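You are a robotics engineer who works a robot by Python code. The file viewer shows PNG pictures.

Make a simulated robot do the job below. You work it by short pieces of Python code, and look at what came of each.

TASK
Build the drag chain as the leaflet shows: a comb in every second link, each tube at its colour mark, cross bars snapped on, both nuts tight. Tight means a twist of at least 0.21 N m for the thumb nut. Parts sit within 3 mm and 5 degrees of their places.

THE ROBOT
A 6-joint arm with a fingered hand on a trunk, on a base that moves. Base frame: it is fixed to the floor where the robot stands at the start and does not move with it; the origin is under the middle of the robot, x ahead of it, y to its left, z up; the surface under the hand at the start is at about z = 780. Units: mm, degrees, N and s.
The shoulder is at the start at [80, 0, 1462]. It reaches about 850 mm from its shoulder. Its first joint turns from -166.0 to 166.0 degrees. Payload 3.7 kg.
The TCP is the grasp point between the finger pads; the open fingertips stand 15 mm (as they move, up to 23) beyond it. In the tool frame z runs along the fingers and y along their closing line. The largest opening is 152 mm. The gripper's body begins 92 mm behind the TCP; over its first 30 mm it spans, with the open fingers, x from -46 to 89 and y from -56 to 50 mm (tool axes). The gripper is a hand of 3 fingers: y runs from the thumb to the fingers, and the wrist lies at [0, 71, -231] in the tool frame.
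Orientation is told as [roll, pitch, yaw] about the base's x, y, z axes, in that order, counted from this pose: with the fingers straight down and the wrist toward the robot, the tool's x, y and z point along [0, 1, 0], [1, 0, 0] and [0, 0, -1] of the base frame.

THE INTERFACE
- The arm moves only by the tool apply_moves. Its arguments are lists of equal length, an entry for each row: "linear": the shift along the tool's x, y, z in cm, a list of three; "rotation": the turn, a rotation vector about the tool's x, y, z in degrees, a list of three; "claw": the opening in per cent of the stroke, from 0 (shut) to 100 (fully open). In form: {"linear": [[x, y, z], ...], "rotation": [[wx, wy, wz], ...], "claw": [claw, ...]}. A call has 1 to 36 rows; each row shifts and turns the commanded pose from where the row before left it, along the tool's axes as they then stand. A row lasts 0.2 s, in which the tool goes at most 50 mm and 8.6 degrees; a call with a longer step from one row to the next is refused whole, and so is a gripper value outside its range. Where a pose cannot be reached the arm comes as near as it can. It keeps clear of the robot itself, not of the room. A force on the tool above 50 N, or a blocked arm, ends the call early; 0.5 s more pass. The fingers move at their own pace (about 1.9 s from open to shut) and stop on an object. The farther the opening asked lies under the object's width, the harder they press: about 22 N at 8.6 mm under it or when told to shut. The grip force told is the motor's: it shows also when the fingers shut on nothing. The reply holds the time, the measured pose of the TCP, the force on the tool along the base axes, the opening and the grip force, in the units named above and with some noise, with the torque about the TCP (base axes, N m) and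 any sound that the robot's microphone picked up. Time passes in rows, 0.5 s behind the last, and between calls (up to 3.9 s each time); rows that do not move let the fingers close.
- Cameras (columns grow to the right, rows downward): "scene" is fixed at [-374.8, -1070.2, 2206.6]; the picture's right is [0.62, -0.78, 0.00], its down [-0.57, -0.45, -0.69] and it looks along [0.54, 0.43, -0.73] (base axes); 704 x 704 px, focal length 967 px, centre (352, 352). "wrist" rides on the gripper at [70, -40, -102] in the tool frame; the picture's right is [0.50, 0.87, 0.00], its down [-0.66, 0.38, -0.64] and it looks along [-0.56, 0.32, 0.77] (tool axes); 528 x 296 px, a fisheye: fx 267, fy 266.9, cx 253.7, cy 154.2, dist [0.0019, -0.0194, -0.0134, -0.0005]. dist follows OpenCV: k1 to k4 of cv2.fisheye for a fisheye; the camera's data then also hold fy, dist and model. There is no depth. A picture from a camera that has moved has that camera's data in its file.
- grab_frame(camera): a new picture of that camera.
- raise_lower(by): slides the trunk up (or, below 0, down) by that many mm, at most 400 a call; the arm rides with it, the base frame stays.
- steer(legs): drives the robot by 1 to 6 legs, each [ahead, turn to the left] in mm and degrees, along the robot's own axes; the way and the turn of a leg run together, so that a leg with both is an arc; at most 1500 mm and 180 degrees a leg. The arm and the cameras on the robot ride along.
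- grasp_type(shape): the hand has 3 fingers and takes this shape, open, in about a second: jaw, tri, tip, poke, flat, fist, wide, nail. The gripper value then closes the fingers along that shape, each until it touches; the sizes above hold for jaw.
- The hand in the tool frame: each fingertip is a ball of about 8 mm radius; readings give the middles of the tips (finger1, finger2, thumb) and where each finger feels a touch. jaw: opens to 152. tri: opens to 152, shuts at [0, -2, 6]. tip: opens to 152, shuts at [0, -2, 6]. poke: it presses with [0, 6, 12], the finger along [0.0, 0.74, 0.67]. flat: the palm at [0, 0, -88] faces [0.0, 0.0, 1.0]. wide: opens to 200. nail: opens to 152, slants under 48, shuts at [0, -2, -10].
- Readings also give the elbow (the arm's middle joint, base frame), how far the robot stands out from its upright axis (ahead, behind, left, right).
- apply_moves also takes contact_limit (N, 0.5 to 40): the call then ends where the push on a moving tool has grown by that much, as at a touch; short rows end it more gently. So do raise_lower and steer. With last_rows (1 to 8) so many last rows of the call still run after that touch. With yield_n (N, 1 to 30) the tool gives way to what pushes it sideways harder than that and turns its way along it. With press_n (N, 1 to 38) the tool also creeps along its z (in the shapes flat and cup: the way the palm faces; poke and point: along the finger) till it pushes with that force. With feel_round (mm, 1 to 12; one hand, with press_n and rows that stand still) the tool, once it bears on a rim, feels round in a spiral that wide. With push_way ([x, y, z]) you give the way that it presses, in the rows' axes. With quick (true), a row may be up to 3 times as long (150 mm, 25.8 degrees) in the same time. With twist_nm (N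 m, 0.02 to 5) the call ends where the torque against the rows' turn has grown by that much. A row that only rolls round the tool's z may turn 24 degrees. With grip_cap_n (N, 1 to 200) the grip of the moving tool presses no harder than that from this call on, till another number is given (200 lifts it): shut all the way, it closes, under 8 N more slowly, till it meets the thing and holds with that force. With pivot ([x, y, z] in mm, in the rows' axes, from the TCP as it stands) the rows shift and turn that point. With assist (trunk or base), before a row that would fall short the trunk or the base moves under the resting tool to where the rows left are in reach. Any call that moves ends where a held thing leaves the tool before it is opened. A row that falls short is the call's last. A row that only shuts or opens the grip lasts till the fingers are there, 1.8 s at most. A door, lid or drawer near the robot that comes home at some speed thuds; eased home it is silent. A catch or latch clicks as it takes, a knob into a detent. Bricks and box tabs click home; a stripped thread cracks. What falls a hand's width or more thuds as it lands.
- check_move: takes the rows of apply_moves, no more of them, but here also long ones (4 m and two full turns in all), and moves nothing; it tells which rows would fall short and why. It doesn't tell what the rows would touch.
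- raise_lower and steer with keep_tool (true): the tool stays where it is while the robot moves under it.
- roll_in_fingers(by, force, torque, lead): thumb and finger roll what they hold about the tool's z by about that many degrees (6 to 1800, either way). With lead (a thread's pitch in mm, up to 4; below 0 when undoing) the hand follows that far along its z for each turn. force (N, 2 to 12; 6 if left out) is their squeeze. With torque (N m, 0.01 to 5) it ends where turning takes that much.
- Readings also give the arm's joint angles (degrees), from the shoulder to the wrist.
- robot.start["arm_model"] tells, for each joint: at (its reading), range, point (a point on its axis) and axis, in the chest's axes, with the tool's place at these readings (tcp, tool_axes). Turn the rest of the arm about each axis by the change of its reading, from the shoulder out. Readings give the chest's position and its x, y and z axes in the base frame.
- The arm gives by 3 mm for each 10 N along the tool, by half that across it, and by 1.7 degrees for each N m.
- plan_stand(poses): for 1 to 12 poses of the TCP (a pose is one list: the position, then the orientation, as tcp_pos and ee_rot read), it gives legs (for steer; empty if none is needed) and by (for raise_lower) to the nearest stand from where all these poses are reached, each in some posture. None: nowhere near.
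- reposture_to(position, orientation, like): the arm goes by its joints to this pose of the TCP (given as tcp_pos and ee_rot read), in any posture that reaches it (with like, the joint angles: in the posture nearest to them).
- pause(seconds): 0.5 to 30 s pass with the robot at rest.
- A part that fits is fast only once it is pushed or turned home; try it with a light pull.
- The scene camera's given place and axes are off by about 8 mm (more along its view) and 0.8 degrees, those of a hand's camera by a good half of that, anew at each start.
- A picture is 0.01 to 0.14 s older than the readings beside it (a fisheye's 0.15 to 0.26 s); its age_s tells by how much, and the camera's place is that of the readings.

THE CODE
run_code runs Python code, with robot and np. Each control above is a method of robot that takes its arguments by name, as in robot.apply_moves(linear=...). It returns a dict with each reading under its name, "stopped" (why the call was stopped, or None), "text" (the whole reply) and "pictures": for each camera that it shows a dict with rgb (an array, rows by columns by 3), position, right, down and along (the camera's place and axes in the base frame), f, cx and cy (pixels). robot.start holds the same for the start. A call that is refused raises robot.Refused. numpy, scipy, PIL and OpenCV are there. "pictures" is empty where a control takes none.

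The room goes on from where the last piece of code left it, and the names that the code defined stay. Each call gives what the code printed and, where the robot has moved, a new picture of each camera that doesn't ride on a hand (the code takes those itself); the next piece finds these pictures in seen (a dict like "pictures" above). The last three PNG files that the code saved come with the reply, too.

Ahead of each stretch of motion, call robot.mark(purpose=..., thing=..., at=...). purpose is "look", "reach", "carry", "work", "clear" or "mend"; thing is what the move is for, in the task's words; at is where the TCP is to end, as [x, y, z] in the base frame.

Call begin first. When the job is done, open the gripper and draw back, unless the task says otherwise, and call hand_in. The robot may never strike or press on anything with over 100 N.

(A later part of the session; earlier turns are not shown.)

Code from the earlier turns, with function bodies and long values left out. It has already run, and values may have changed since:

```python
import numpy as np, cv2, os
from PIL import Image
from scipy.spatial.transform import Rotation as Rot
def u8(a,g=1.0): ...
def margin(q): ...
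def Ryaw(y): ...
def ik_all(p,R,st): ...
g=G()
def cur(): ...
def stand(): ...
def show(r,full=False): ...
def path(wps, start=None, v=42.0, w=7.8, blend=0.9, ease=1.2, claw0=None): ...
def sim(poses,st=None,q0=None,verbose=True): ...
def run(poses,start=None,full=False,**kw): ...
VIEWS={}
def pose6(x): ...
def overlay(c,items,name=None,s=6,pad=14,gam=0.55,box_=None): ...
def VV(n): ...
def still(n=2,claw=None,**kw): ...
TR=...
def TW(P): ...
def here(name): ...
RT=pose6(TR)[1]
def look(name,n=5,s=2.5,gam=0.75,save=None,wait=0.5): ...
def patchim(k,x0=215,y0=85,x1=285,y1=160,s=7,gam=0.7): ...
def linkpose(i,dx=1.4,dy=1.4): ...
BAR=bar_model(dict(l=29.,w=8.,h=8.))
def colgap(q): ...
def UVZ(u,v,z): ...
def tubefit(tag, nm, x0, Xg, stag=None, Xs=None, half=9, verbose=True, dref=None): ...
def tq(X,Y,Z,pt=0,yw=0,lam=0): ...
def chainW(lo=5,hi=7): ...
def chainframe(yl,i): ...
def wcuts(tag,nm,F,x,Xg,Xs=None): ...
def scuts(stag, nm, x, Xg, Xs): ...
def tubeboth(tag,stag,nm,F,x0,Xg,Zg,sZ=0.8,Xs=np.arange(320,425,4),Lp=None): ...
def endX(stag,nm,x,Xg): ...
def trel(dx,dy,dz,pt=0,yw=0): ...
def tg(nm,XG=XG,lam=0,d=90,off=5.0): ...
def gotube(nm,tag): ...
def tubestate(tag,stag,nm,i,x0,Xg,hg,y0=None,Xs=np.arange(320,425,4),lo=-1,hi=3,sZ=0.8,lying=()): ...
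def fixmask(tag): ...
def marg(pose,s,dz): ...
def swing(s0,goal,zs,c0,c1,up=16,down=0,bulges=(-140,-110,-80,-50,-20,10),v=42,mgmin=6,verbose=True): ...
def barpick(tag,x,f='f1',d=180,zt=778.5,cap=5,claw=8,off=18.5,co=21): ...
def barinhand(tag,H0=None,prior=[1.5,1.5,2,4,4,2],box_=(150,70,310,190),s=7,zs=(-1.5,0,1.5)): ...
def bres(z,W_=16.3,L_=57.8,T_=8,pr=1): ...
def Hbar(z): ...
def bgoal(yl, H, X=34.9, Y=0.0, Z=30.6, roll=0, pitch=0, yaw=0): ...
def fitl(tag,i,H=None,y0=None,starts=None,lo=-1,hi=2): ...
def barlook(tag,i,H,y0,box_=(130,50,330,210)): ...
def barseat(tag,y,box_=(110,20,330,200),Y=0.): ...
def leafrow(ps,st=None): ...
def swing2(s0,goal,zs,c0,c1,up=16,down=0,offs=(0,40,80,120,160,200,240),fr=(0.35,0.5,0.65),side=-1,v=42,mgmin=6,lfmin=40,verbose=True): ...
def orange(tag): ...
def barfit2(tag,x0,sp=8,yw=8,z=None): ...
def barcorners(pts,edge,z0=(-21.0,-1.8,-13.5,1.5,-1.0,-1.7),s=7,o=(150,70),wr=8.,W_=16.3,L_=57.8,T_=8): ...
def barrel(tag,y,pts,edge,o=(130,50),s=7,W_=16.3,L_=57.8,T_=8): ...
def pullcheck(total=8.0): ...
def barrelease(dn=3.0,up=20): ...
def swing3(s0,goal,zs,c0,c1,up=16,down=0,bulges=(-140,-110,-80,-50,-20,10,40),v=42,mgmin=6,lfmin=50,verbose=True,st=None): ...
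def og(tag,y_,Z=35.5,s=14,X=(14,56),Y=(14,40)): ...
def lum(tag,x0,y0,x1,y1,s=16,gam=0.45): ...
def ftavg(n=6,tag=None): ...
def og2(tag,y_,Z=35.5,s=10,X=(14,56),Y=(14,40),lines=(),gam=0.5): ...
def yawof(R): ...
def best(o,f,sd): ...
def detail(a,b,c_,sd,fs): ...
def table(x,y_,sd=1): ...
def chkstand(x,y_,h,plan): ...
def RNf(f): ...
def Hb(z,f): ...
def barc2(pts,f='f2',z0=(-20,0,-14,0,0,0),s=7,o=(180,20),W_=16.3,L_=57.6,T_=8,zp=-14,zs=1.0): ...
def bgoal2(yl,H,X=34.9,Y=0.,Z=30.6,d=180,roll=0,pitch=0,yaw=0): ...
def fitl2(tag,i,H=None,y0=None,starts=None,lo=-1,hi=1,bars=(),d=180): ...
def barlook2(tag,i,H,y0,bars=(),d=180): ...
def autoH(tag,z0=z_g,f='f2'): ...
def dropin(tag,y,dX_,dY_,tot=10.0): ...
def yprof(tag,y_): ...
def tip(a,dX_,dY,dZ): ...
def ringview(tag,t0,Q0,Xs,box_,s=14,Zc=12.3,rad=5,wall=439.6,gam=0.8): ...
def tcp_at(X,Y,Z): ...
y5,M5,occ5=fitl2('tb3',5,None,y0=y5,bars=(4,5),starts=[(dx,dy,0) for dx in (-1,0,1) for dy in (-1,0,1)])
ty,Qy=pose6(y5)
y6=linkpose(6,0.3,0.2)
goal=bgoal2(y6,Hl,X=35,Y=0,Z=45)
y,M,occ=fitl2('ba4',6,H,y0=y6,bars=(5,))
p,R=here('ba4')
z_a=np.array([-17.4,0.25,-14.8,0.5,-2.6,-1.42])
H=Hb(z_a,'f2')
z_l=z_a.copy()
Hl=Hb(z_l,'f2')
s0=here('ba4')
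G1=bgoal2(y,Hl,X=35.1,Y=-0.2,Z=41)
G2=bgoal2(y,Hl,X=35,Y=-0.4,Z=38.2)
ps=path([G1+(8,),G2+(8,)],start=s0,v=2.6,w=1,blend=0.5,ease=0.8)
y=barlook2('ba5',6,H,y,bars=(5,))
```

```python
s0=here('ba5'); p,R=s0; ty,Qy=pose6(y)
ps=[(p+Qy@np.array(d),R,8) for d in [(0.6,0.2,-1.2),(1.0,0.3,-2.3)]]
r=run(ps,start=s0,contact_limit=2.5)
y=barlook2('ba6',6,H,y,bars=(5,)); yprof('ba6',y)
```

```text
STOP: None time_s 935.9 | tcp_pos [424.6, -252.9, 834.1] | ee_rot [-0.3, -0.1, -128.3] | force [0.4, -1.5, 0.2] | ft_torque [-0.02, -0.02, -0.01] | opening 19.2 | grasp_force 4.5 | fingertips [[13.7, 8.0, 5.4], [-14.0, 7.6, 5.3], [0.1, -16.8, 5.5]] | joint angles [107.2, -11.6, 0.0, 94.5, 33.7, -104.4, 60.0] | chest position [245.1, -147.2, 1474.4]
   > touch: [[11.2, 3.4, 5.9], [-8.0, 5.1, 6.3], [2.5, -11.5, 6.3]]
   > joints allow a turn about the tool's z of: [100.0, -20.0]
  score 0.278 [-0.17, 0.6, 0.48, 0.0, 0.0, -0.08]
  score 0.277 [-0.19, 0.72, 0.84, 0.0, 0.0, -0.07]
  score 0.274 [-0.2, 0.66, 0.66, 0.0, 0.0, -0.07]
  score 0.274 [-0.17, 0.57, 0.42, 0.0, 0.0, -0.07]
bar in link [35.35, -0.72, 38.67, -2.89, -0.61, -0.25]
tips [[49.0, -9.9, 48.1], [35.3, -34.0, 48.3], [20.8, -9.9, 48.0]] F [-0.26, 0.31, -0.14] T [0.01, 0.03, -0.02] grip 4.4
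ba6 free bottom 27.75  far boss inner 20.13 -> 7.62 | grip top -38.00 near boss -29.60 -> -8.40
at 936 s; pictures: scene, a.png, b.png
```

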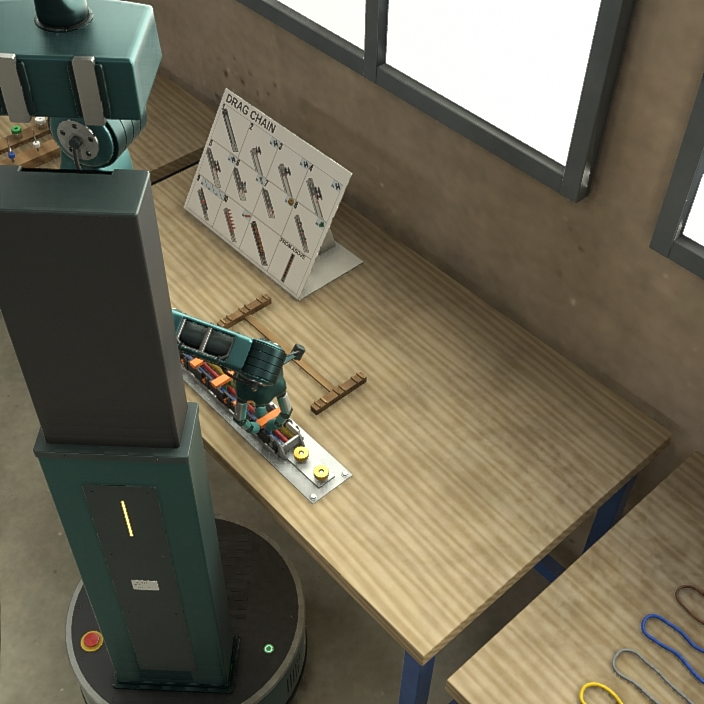

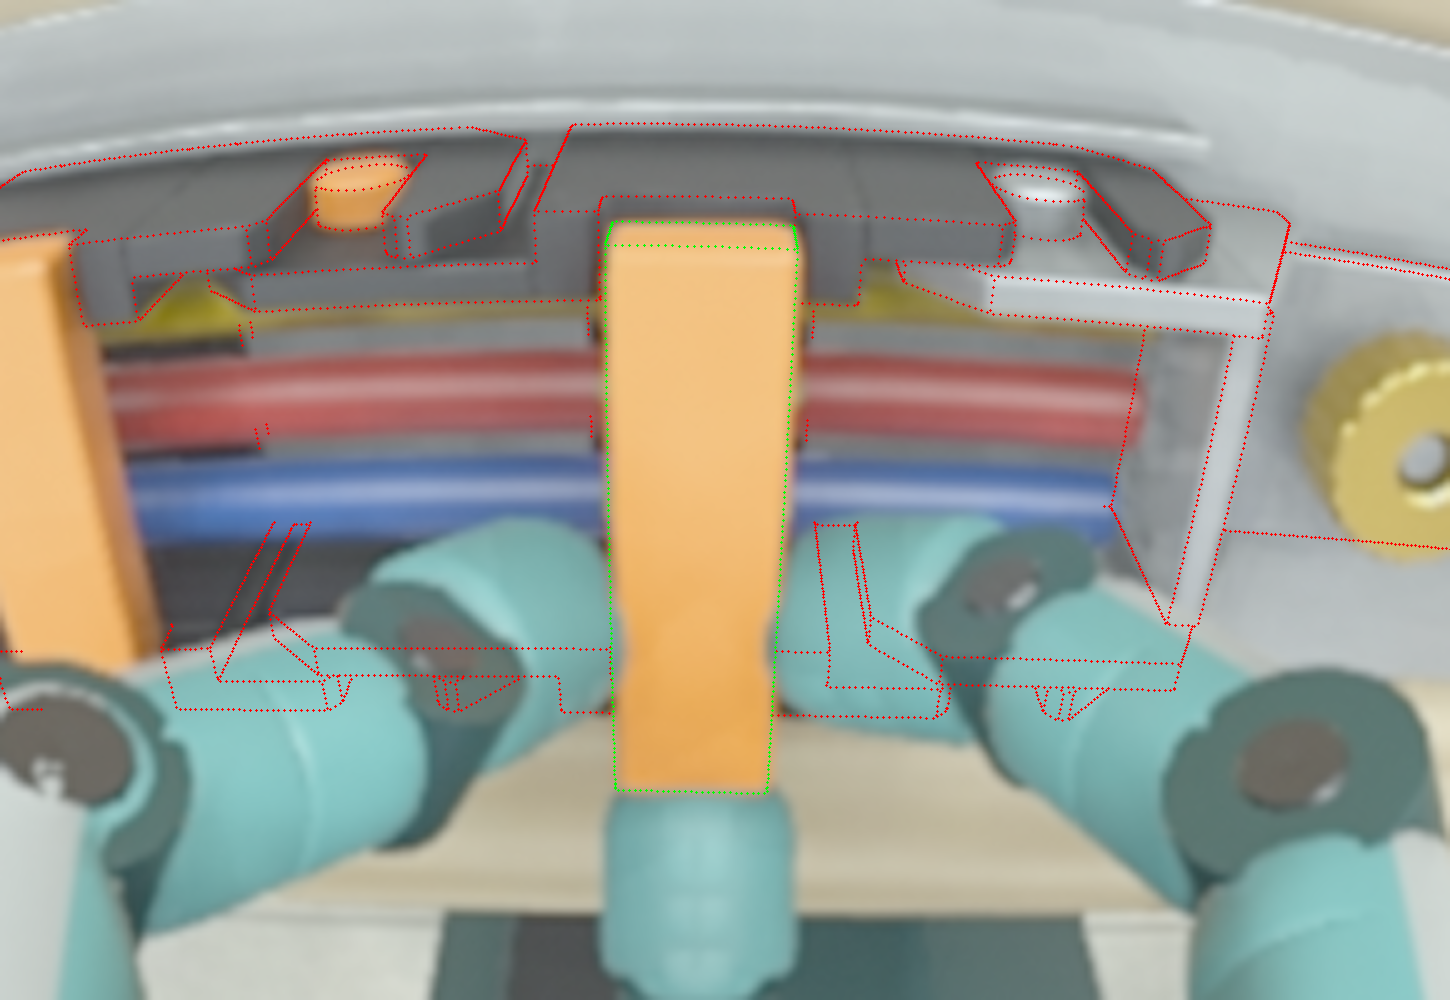

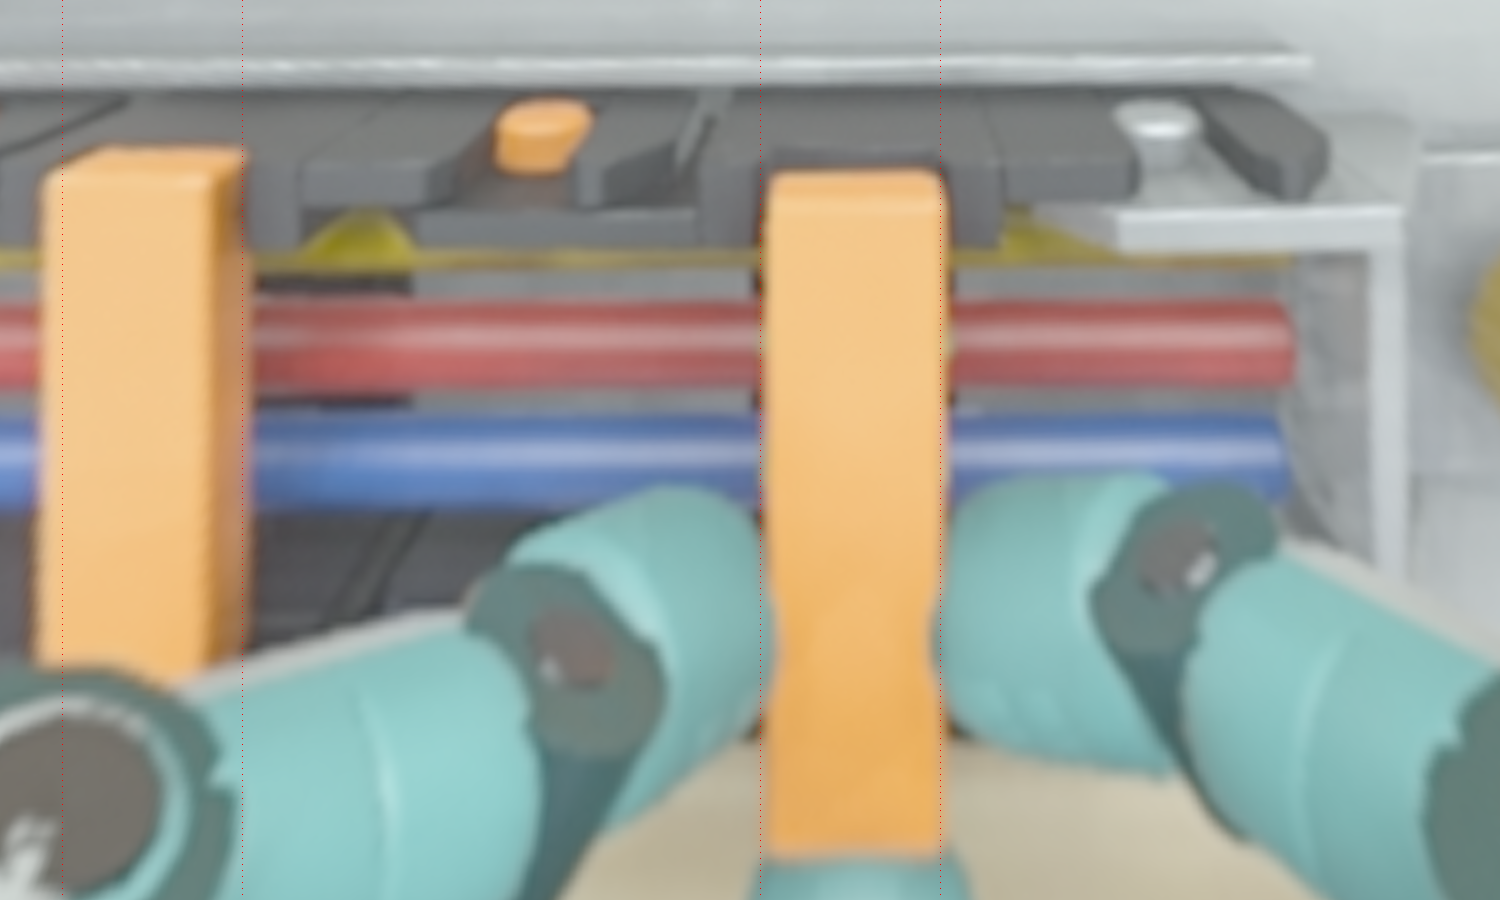

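```python
r=dropin('ba6',y,-0.3,-0.1,tot=11)
y=barlook2('ba7',6,H,y,bars=(5,)); yprof('ba7',y); print([l for l in g.last['text'].split('\n') if 'heard' in l])
```

```text
rows 10 margin 11 maxdq 0 leaflet 326 armlow 1021 end [107.0, -11.0, 91.0, 34.0, -102.0, 59.0]  
STOP: stopped in row 10: the force on the tool changed by as much as was asked; the commanded pose now lies on the row's line, as far along as the tool got time_s 939.0 | tcp_pos [424.3, -253.0, 826.2] | ee_rot [-0.3, -0.1, -128.3] | force [0.0, -0.5, 1.9] | ft_torque [0.01, -0.03, 0.0] | opening 19.3 | grasp_force 5.7 | fingertips [[14.2, 8.7, 4.7], [-14.0, 8.1, 5.8], [0.1, -17.4, 5.0]] | joint angles [107.1, -11.3, 0.0, 92.4, 33.5, -102.9, 59.0] | chest position [245.1, -147.1, 1474.4]
   > touch: [[10.7, 2.9, 4.6], [-8.5, 4.6, 4.9], [3.0, -11.0, 5.3]]
   > joints allow a turn about the tool's z of: [90.0, -30.0]
   > stopped in row 10: the force on the tool changed by as much as was asked; the commanded pose now lies on the row's line, as far along as the tool got
  score 0.263 [1.19, -1.77, 0.19, 0.0, 0.0, -0.04]
  score 0.262 [1.22, -1.8, 0.21, 0.0, 0.0, -0.03]
  score 0.259 [1.06, -1.35, 1.02, 0.0, 0.0, -0.06]
  score 0.226 [0.89, -0.6, 0.39, 0.0, 0.0, -0.37]
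bar in link [34.67, -0.85, 29.95, -2.78, -0.61, -0.18]
tips [[48.9, -9.9, 39.4], [35.1, -34.4, 39.1], [19.6, -9.8, 39.8]] F [-0.37, -0.39, 1.1] T [-0.01, -0.02, -0.01] grip 4.9
ba7 free bottom 29.80  far boss inner 20.25 -> 9.55 | grip top -32.55 near boss -29.05 -> -3.50
[]
at 940 s; pictures: scene, a.png, b.png
```

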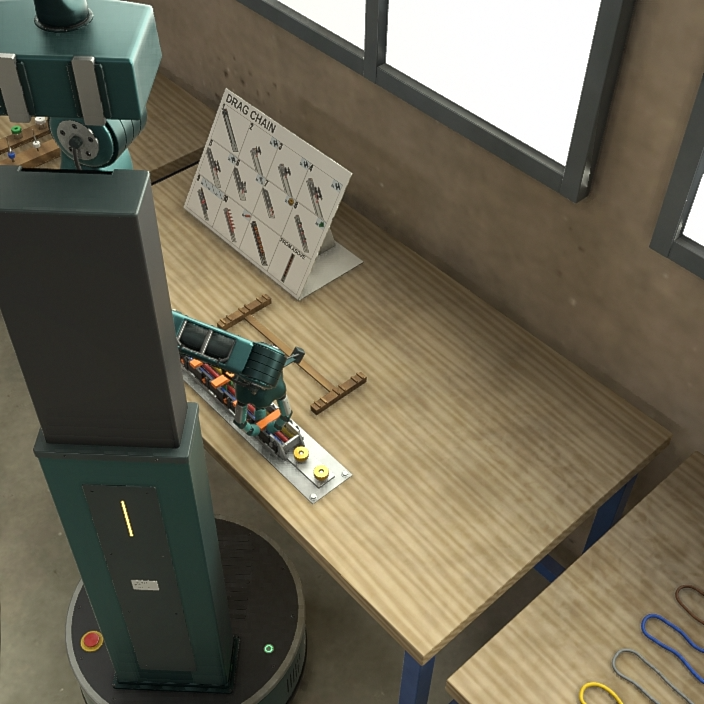

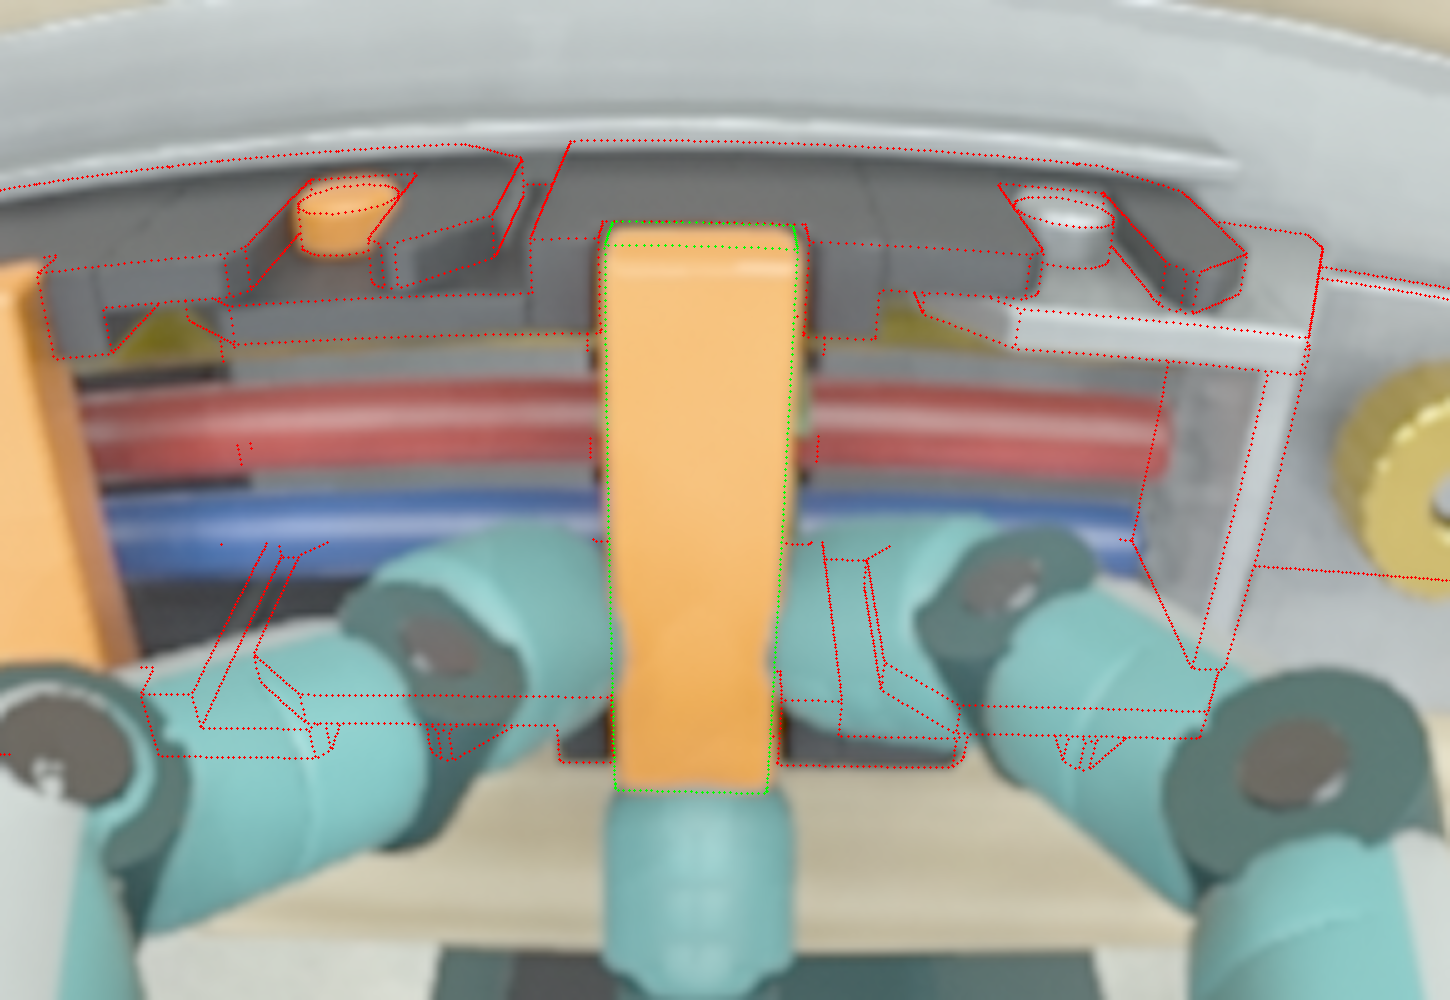

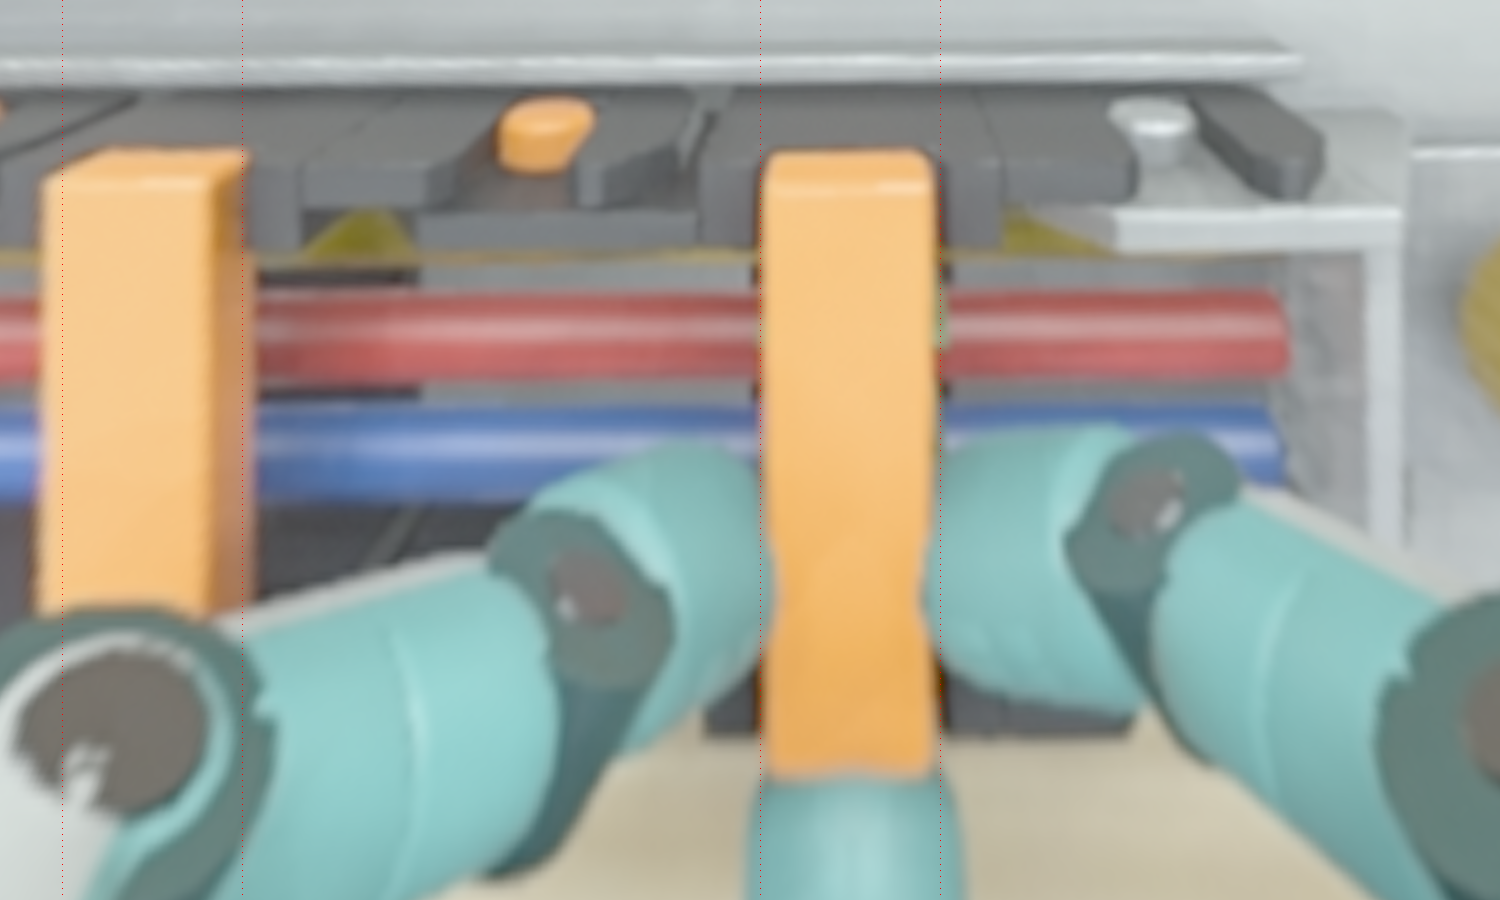

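```python
p,R=cur()
robot.mark(purpose='work',thing='cross bar',at=(p+[0,0,-2]).round(1).tolist())
r=show(still(5,press_n=11,grip_cap_n=8))
y=barlook2('ba8',6,H,y,bars=(5,)); yprof('ba8',y); print([l for l in g.last['text'].split('\n') if 'heard' in l])
```

```text
STOP: None time_s 941.0 | tcp_pos [424.3, -252.6, 823.4] | ee_rot [-0.1, -0.2, -128.4] | force [-1.2, 0.7, 10.9] | ft_torque [-0.02, -0.02, -0.04] | opening 20.1 | grasp_force 8.2 | fingertips [[13.9, 7.9, 5.6], [-13.9, 8.8, 4.6], [-0.4, -16.0, 4.8]] | joint angles [107.3, -11.1, 0.0, 91.7, 33.5, -102.4, 58.5] | chest position [243.9, -145.2, 1473.4]
   > mean force: [-0.74, 0.44, 7.8]
   > touch: [[10.9, 3.0, 5.3], [-7.9, 5.1, 5.1], [2.9, -11.9, 5.7]]
   > joints allow a turn about the tool's z of: [90.0, -30.0]
   > heard: snap
  score 0.269 [0.11, 0.7, 0.27, 0.0, 0.0, 0.02]
  score 0.267 [0.06, 0.66, 0.25, 0.0, 0.0, -0.0]
  score 0.264 [0.06, 0.63, 0.01, 0.0, 0.0, 0.01]
  score 0.263 [-0.05, 0.48, 0.01, 0.0, 0.0, -0.02]
bar in link [35.04, -1.33, 27.12, -2.72, -0.61, -0.3]
tips [[48.7, -10.4, 36.4], [36.1, -35.1, 37.4], [20.9, -11.3, 37.1]] F [-0.24, 1.23, 11.11] T [0.03, -0.05, -0.02] grip 7.5
ba8 free bottom 30.20  far boss inner 20.23 -> 9.97 | grip top -32.30 near boss -29.02 -> -3.27
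[]
at 942 s; pictures: scene, a.png, b.png
```

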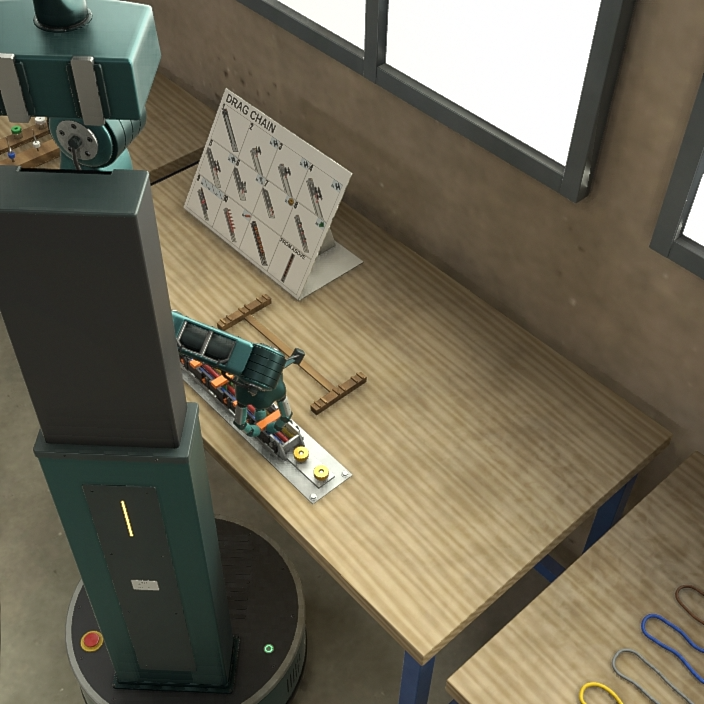

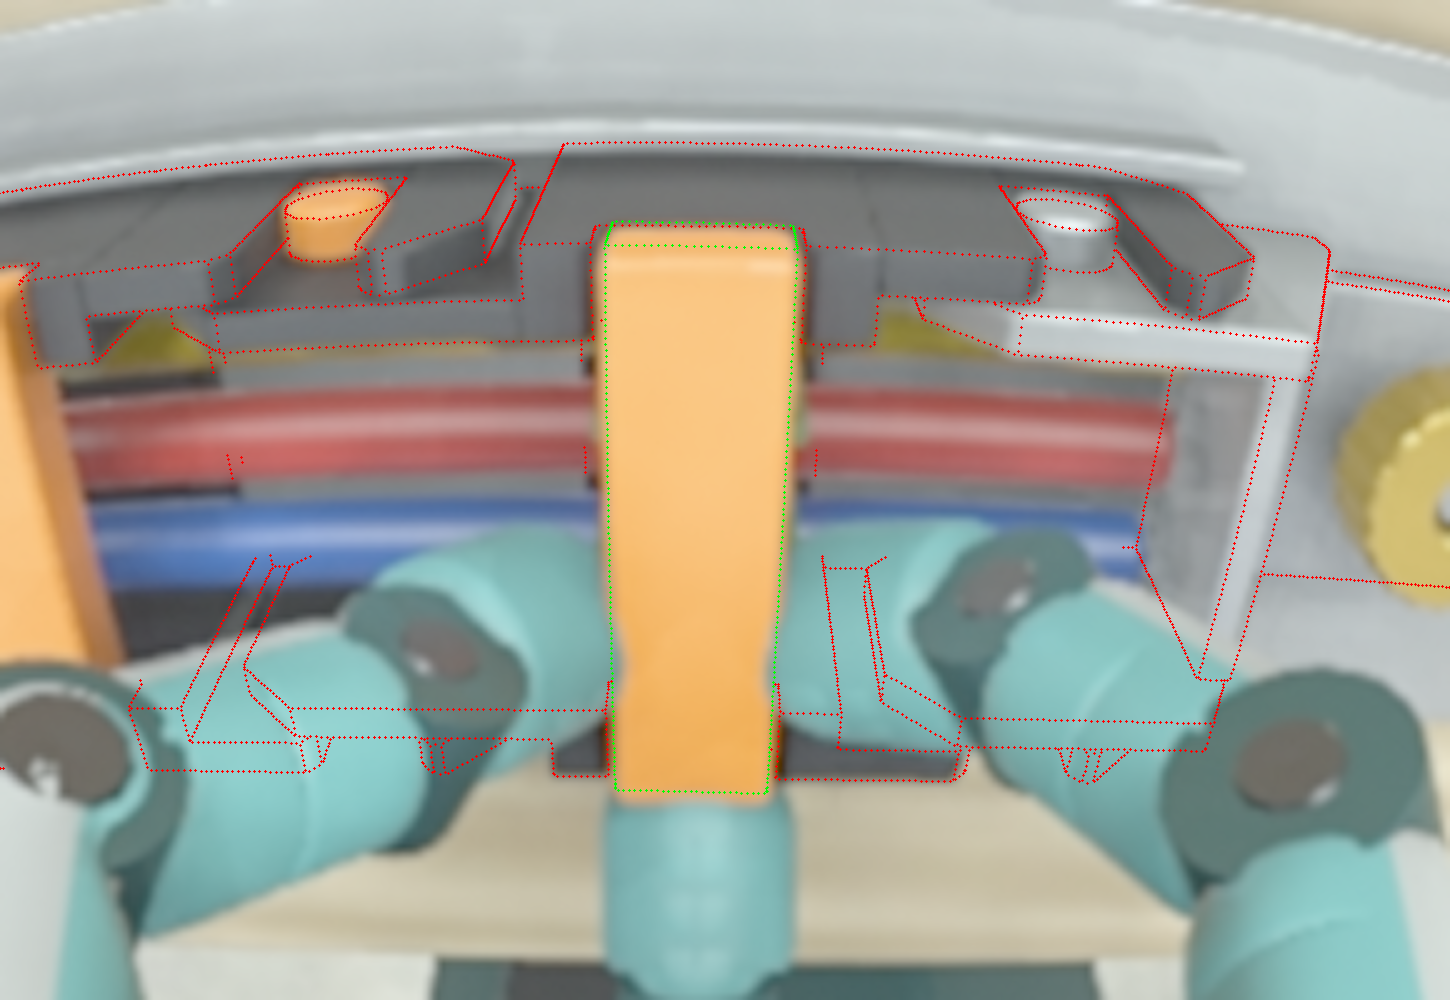

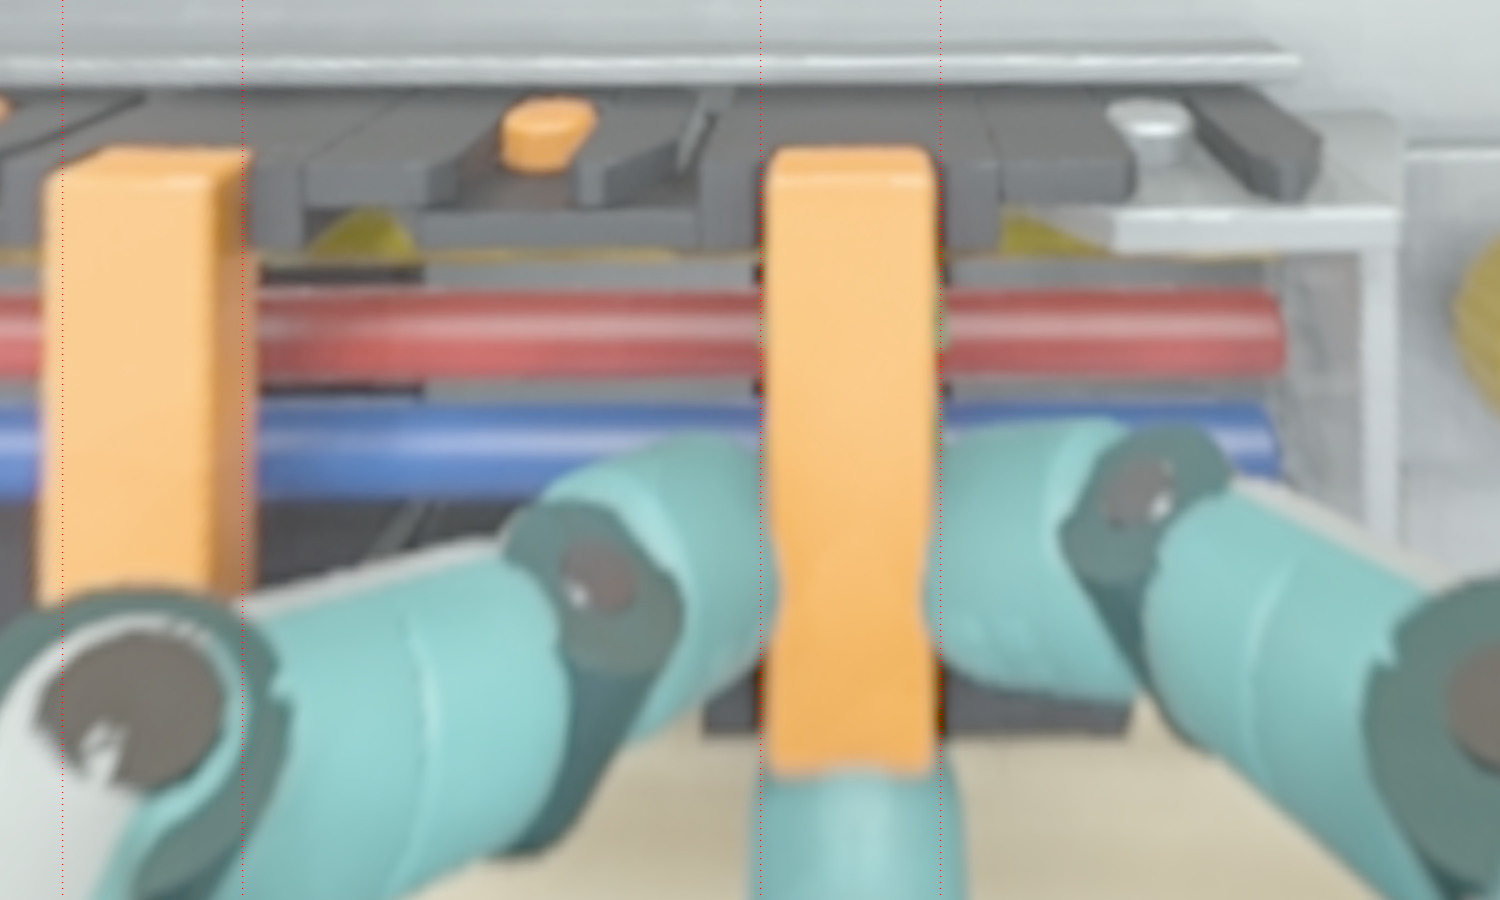

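```python
p,R=cur()
robot.mark(purpose='work',thing='cross bar',at=(p+[0,0,5]).round(1).tolist())
r=pullcheck(7.1)
y=barlook2('ba9',6,H,y,bars=(5,)); yprof('ba9',y)
```

```text
STOP: None time_s 943.6 | tcp_pos [424.7, -254.2, 827.1] | ee_rot [-0.4, -0.3, -128.5] | force [-0.2, -1.9, -2.3] | ft_torque [-0.03, 0.02, -0.02] | opening 19.2 | grasp_force 8.2 | fingertips [[15.0, 9.2, 6.6], [-13.9, 8.8, 4.6], [-0.4, -16.0, 4.8]] | joint angles [107.2, -11.5, 0.0, 92.8, 33.5, -103.0, 59.1] | chest position [245.3, -148.4, 1473.9]
   > mean force: [-0.49, -1.88, -2.96]
   > touch: [[10.5, 3.2, 5.1], [-7.3, 5.7, 5.8], [3.0, -10.7, 5.6]]
   > joints allow a turn about the tool's z of: [90.0, -30.0]
  score 0.254 [0.02, -0.35, 0.02, 0.0, 0.0, -0.01]
  score 0.253 [-0.05, -0.36, -0.13, 0.0, 0.0, -0.0]
  score 0.253 [-0.09, -0.41, -0.07, 0.0, 0.0, 0.02]
  score 0.248 [-0.15, -0.47, -0.32, 0.0, 0.0, 0.02]
bar in link [34.75, -1.5, 29.79, -2.89, -0.68, -0.31]
tips [[50.1, -10.2, 38.1], [35.8, -35.3, 40.2], [20.6, -11.5, 39.8]] F [-0.41, -2.47, -2.38] T [0.03, -0.01, -0.05] grip 8.0
ba9 free bottom 30.10  far boss inner 20.03 -> 10.07 | grip top -32.77 near boss -29.20 -> -3.57
at 944 s; pictures: scene, a.png, b.png
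```

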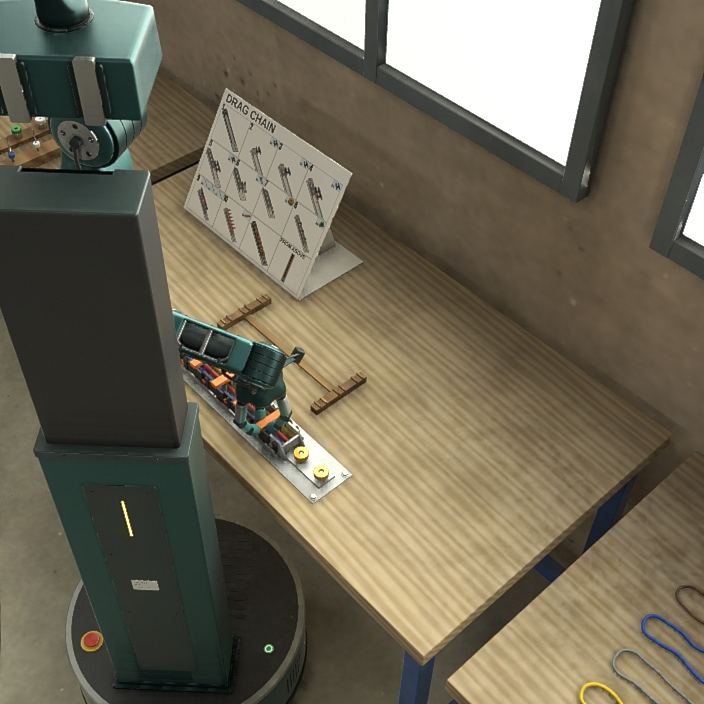

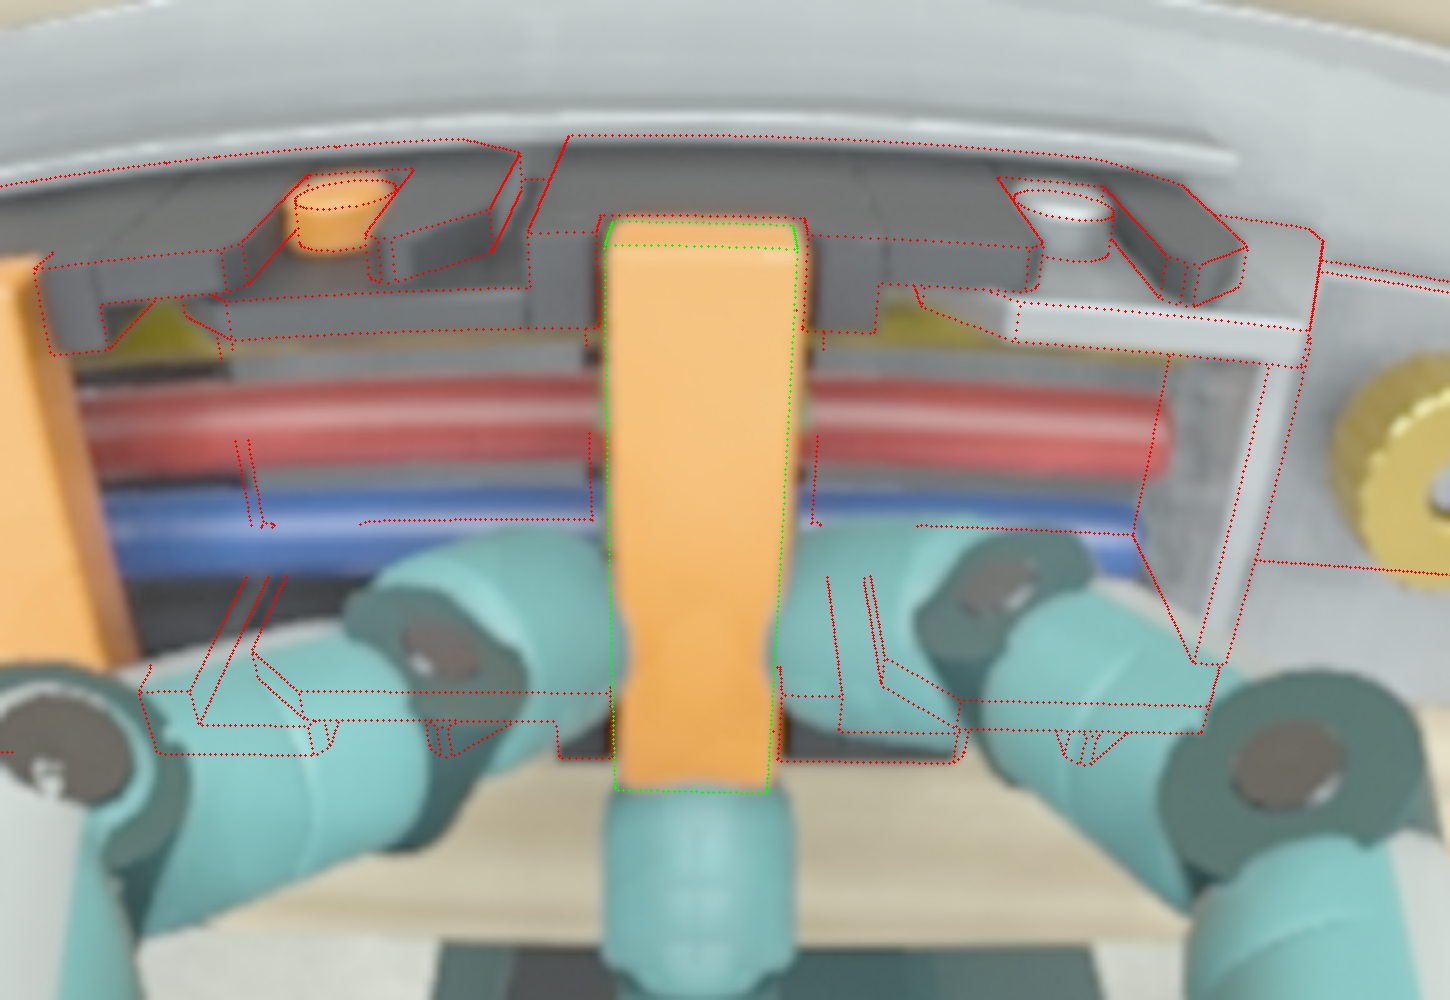

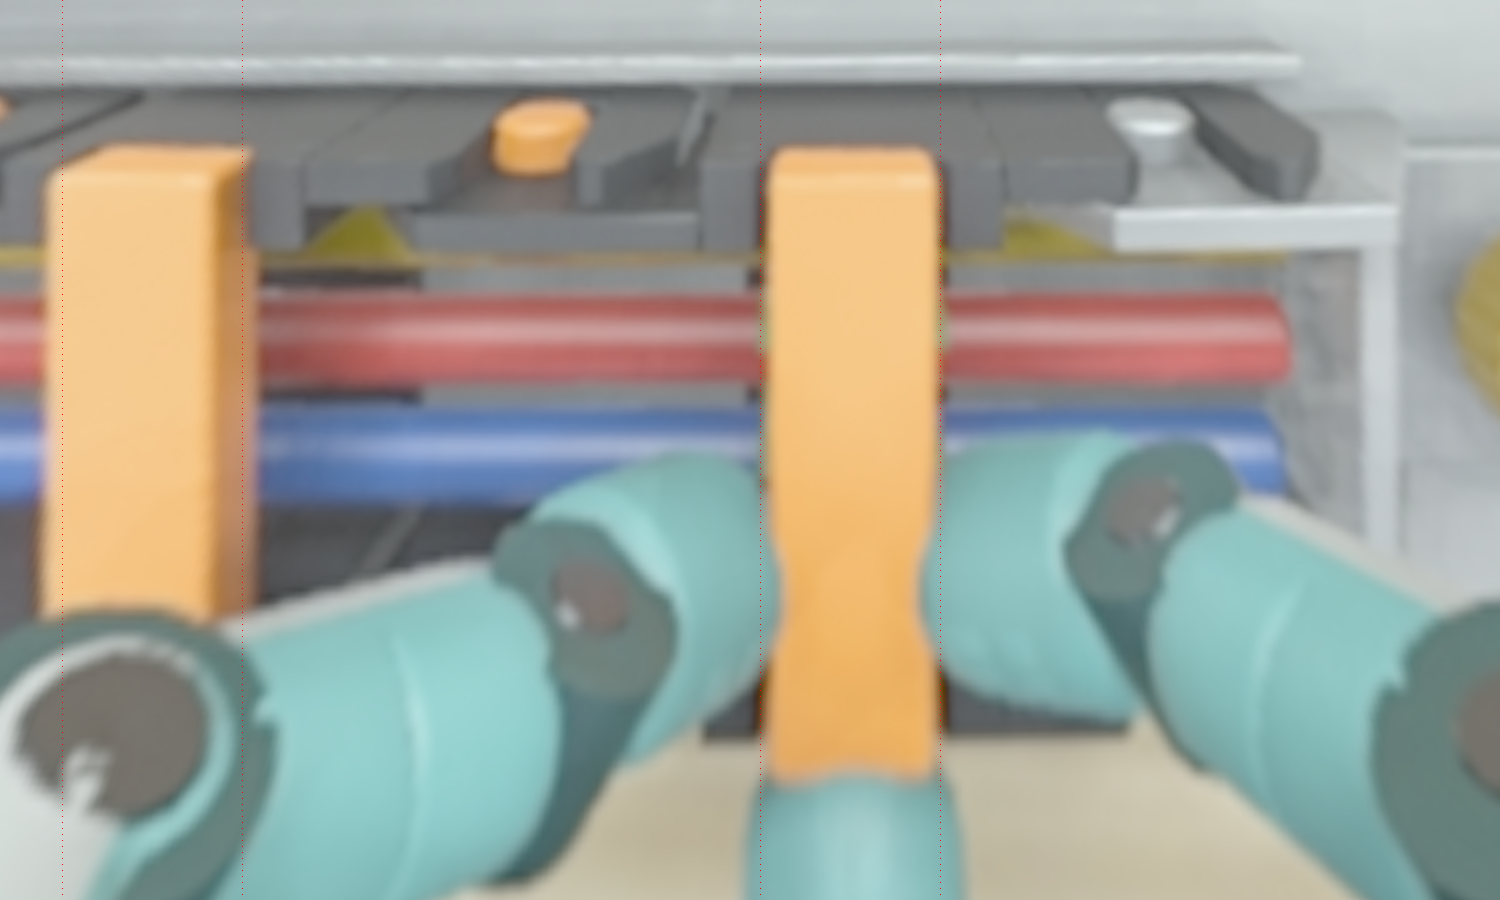

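```python
r=barrelease(2.3,up=16)
c=look('ba10'); print(g.last.get('mean force'))
Image.fromarray(u8(VIEWS['ba10']['rgb'],0.8)).resize((1584,888),Image.BICUBIC).save('a.png')
s0=here('ba10'); R1=Ryaw(-129.4)
for X in (200,230,260):
  for Y in (30,70,110):
    for Z in (130,160,190):
        s_=ik_all(TW([X,Y,Z]),R1,stand())
        if s_: print(X,Y,Z,round(margin(s_[1])),round(colgap(s_[1])),s_[1].round(0), [round(v) for v in leafrow([(TW([X,Y,Z]),R1,100)])[0]])
```

```text
rows 9 margin 9 maxdq 2 leaflet 328 armlow 1021 end [107.0, -12.0, 97.0, 34.0, -106.0, 61.0]  
STOP: None time_s 946.6 | tcp_pos [425.0, -251.7, 843.2] | ee_rot [-0.4, -0.2, -128.4] | force [-0.6, -0.5, 0.3] | ft_torque [0.01, 0.02, -0.02] | opening 30.6 | grasp_force 0.1 | fingertips [[21.3, 12.5, 6.5], [-21.4, 11.5, 6.1], [0.3, -23.7, 5.7]] | joint angles [107.2, -12.0, 0.0, 96.8, 34.0, -105.9, 61.0] | chest position [245.3, -147.1, 1473.1]
   > joints allow a turn about the tool's z of: [100.0, -20.0]
[-0.1, -0.1, 0.23]
200 30 130 26 56 [ 50. -25.   0. 121.  36. -79. 115.] [426, 227]
200 30 160 19 57 [ 50. -24.   0. 128.  35. -84. 119.] [438, 242]
200 30 190 13 60 [ 50. -24.   0. 134.  35. -90. 123.] [450, 257]
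200 70 130 30 81 [ 49. -18.   0. 117.  36. -80. 117.] [392, 192]
200 70 160 24 83 [ 49. -17.   0. 123.  35. -86. 121.] [404, 207]
200 70 190 18 87 [ 49. -16.   0. 129.  35. -91. 125.] [416, 223]
200 110 130 34 108 [ 48. -11.   0. 111.  35. -81. 118.] [359, 158]
200 110 160 29 110 [ 48. -10.   0. 117.  35. -86. 122.] [370, 173]
200 110 190 23 114 [ 48.  -9.   0. 123.  35. -92. 126.] [382, 188]
230 30 130 26 76 [ 60. -24.   0. 121.  38. -86. 106.] [431, 227]
230 30 160 20 76 [ 60. -24.   0. 127.  38. -91. 110.] [443, 242]
230 30 190 14 79 [ 60. -23.   0. 133.  39. -96. 115.] [455, 258]
230 70 130 30 92 [ 57. -17.   0. 116.  38. -85. 110.] [399, 193]
230 70 160 24 93 [ 57. -17.   0. 122.  38. -91. 114.] [411, 208]
230 70 190 19 97 [ 57. -16.   0. 128.  38. -96. 118.] [422, 223]
230 110 130 30 113 [ 56. -10.   0. 111.  37. -85. 112.] [366, 158]
230 110 160 24 114 [ 56. -10.   0. 117.  37. -91. 116.] [378, 174]
230 110 190 19 118 [ 56.  -9.   0. 122.  37. -96. 120.] [389, 189]
260 30 130 23 96 [ 70. -22.   0. 120.  40. -92.  99.] [437, 231]
260 30 160 18 96 [ 70. -22.   0. 126.  40. -97. 103.] [449, 246]
260 30 190 12 98 [  70.  -21.    0.  132.   41. -103.  108.] [461, 261]
260 70 130 24 104 [ 66. -16.   0. 115.  39. -91. 104.] [406, 197]
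260 70 160 19 105 [ 66. -15.   0. 121.  40. -96. 108.] [418, 212]
260 70 190 14 108 [  66.  -14.    0.  127.   40. -101.  112.] [429, 227]
260 110 130 25 119 [ 63.  -9.   0. 110.  39. -90. 107.] [375, 164]
260 110 160 20 120 [ 63.  -9.   0. 116.  39. -95. 111.] [387, 178]
260 110 190 15 123 [  63.   -8.    0.  121.   39. -100.  115.] [398, 193]
at 947 s; pictures: scene, a.png
```

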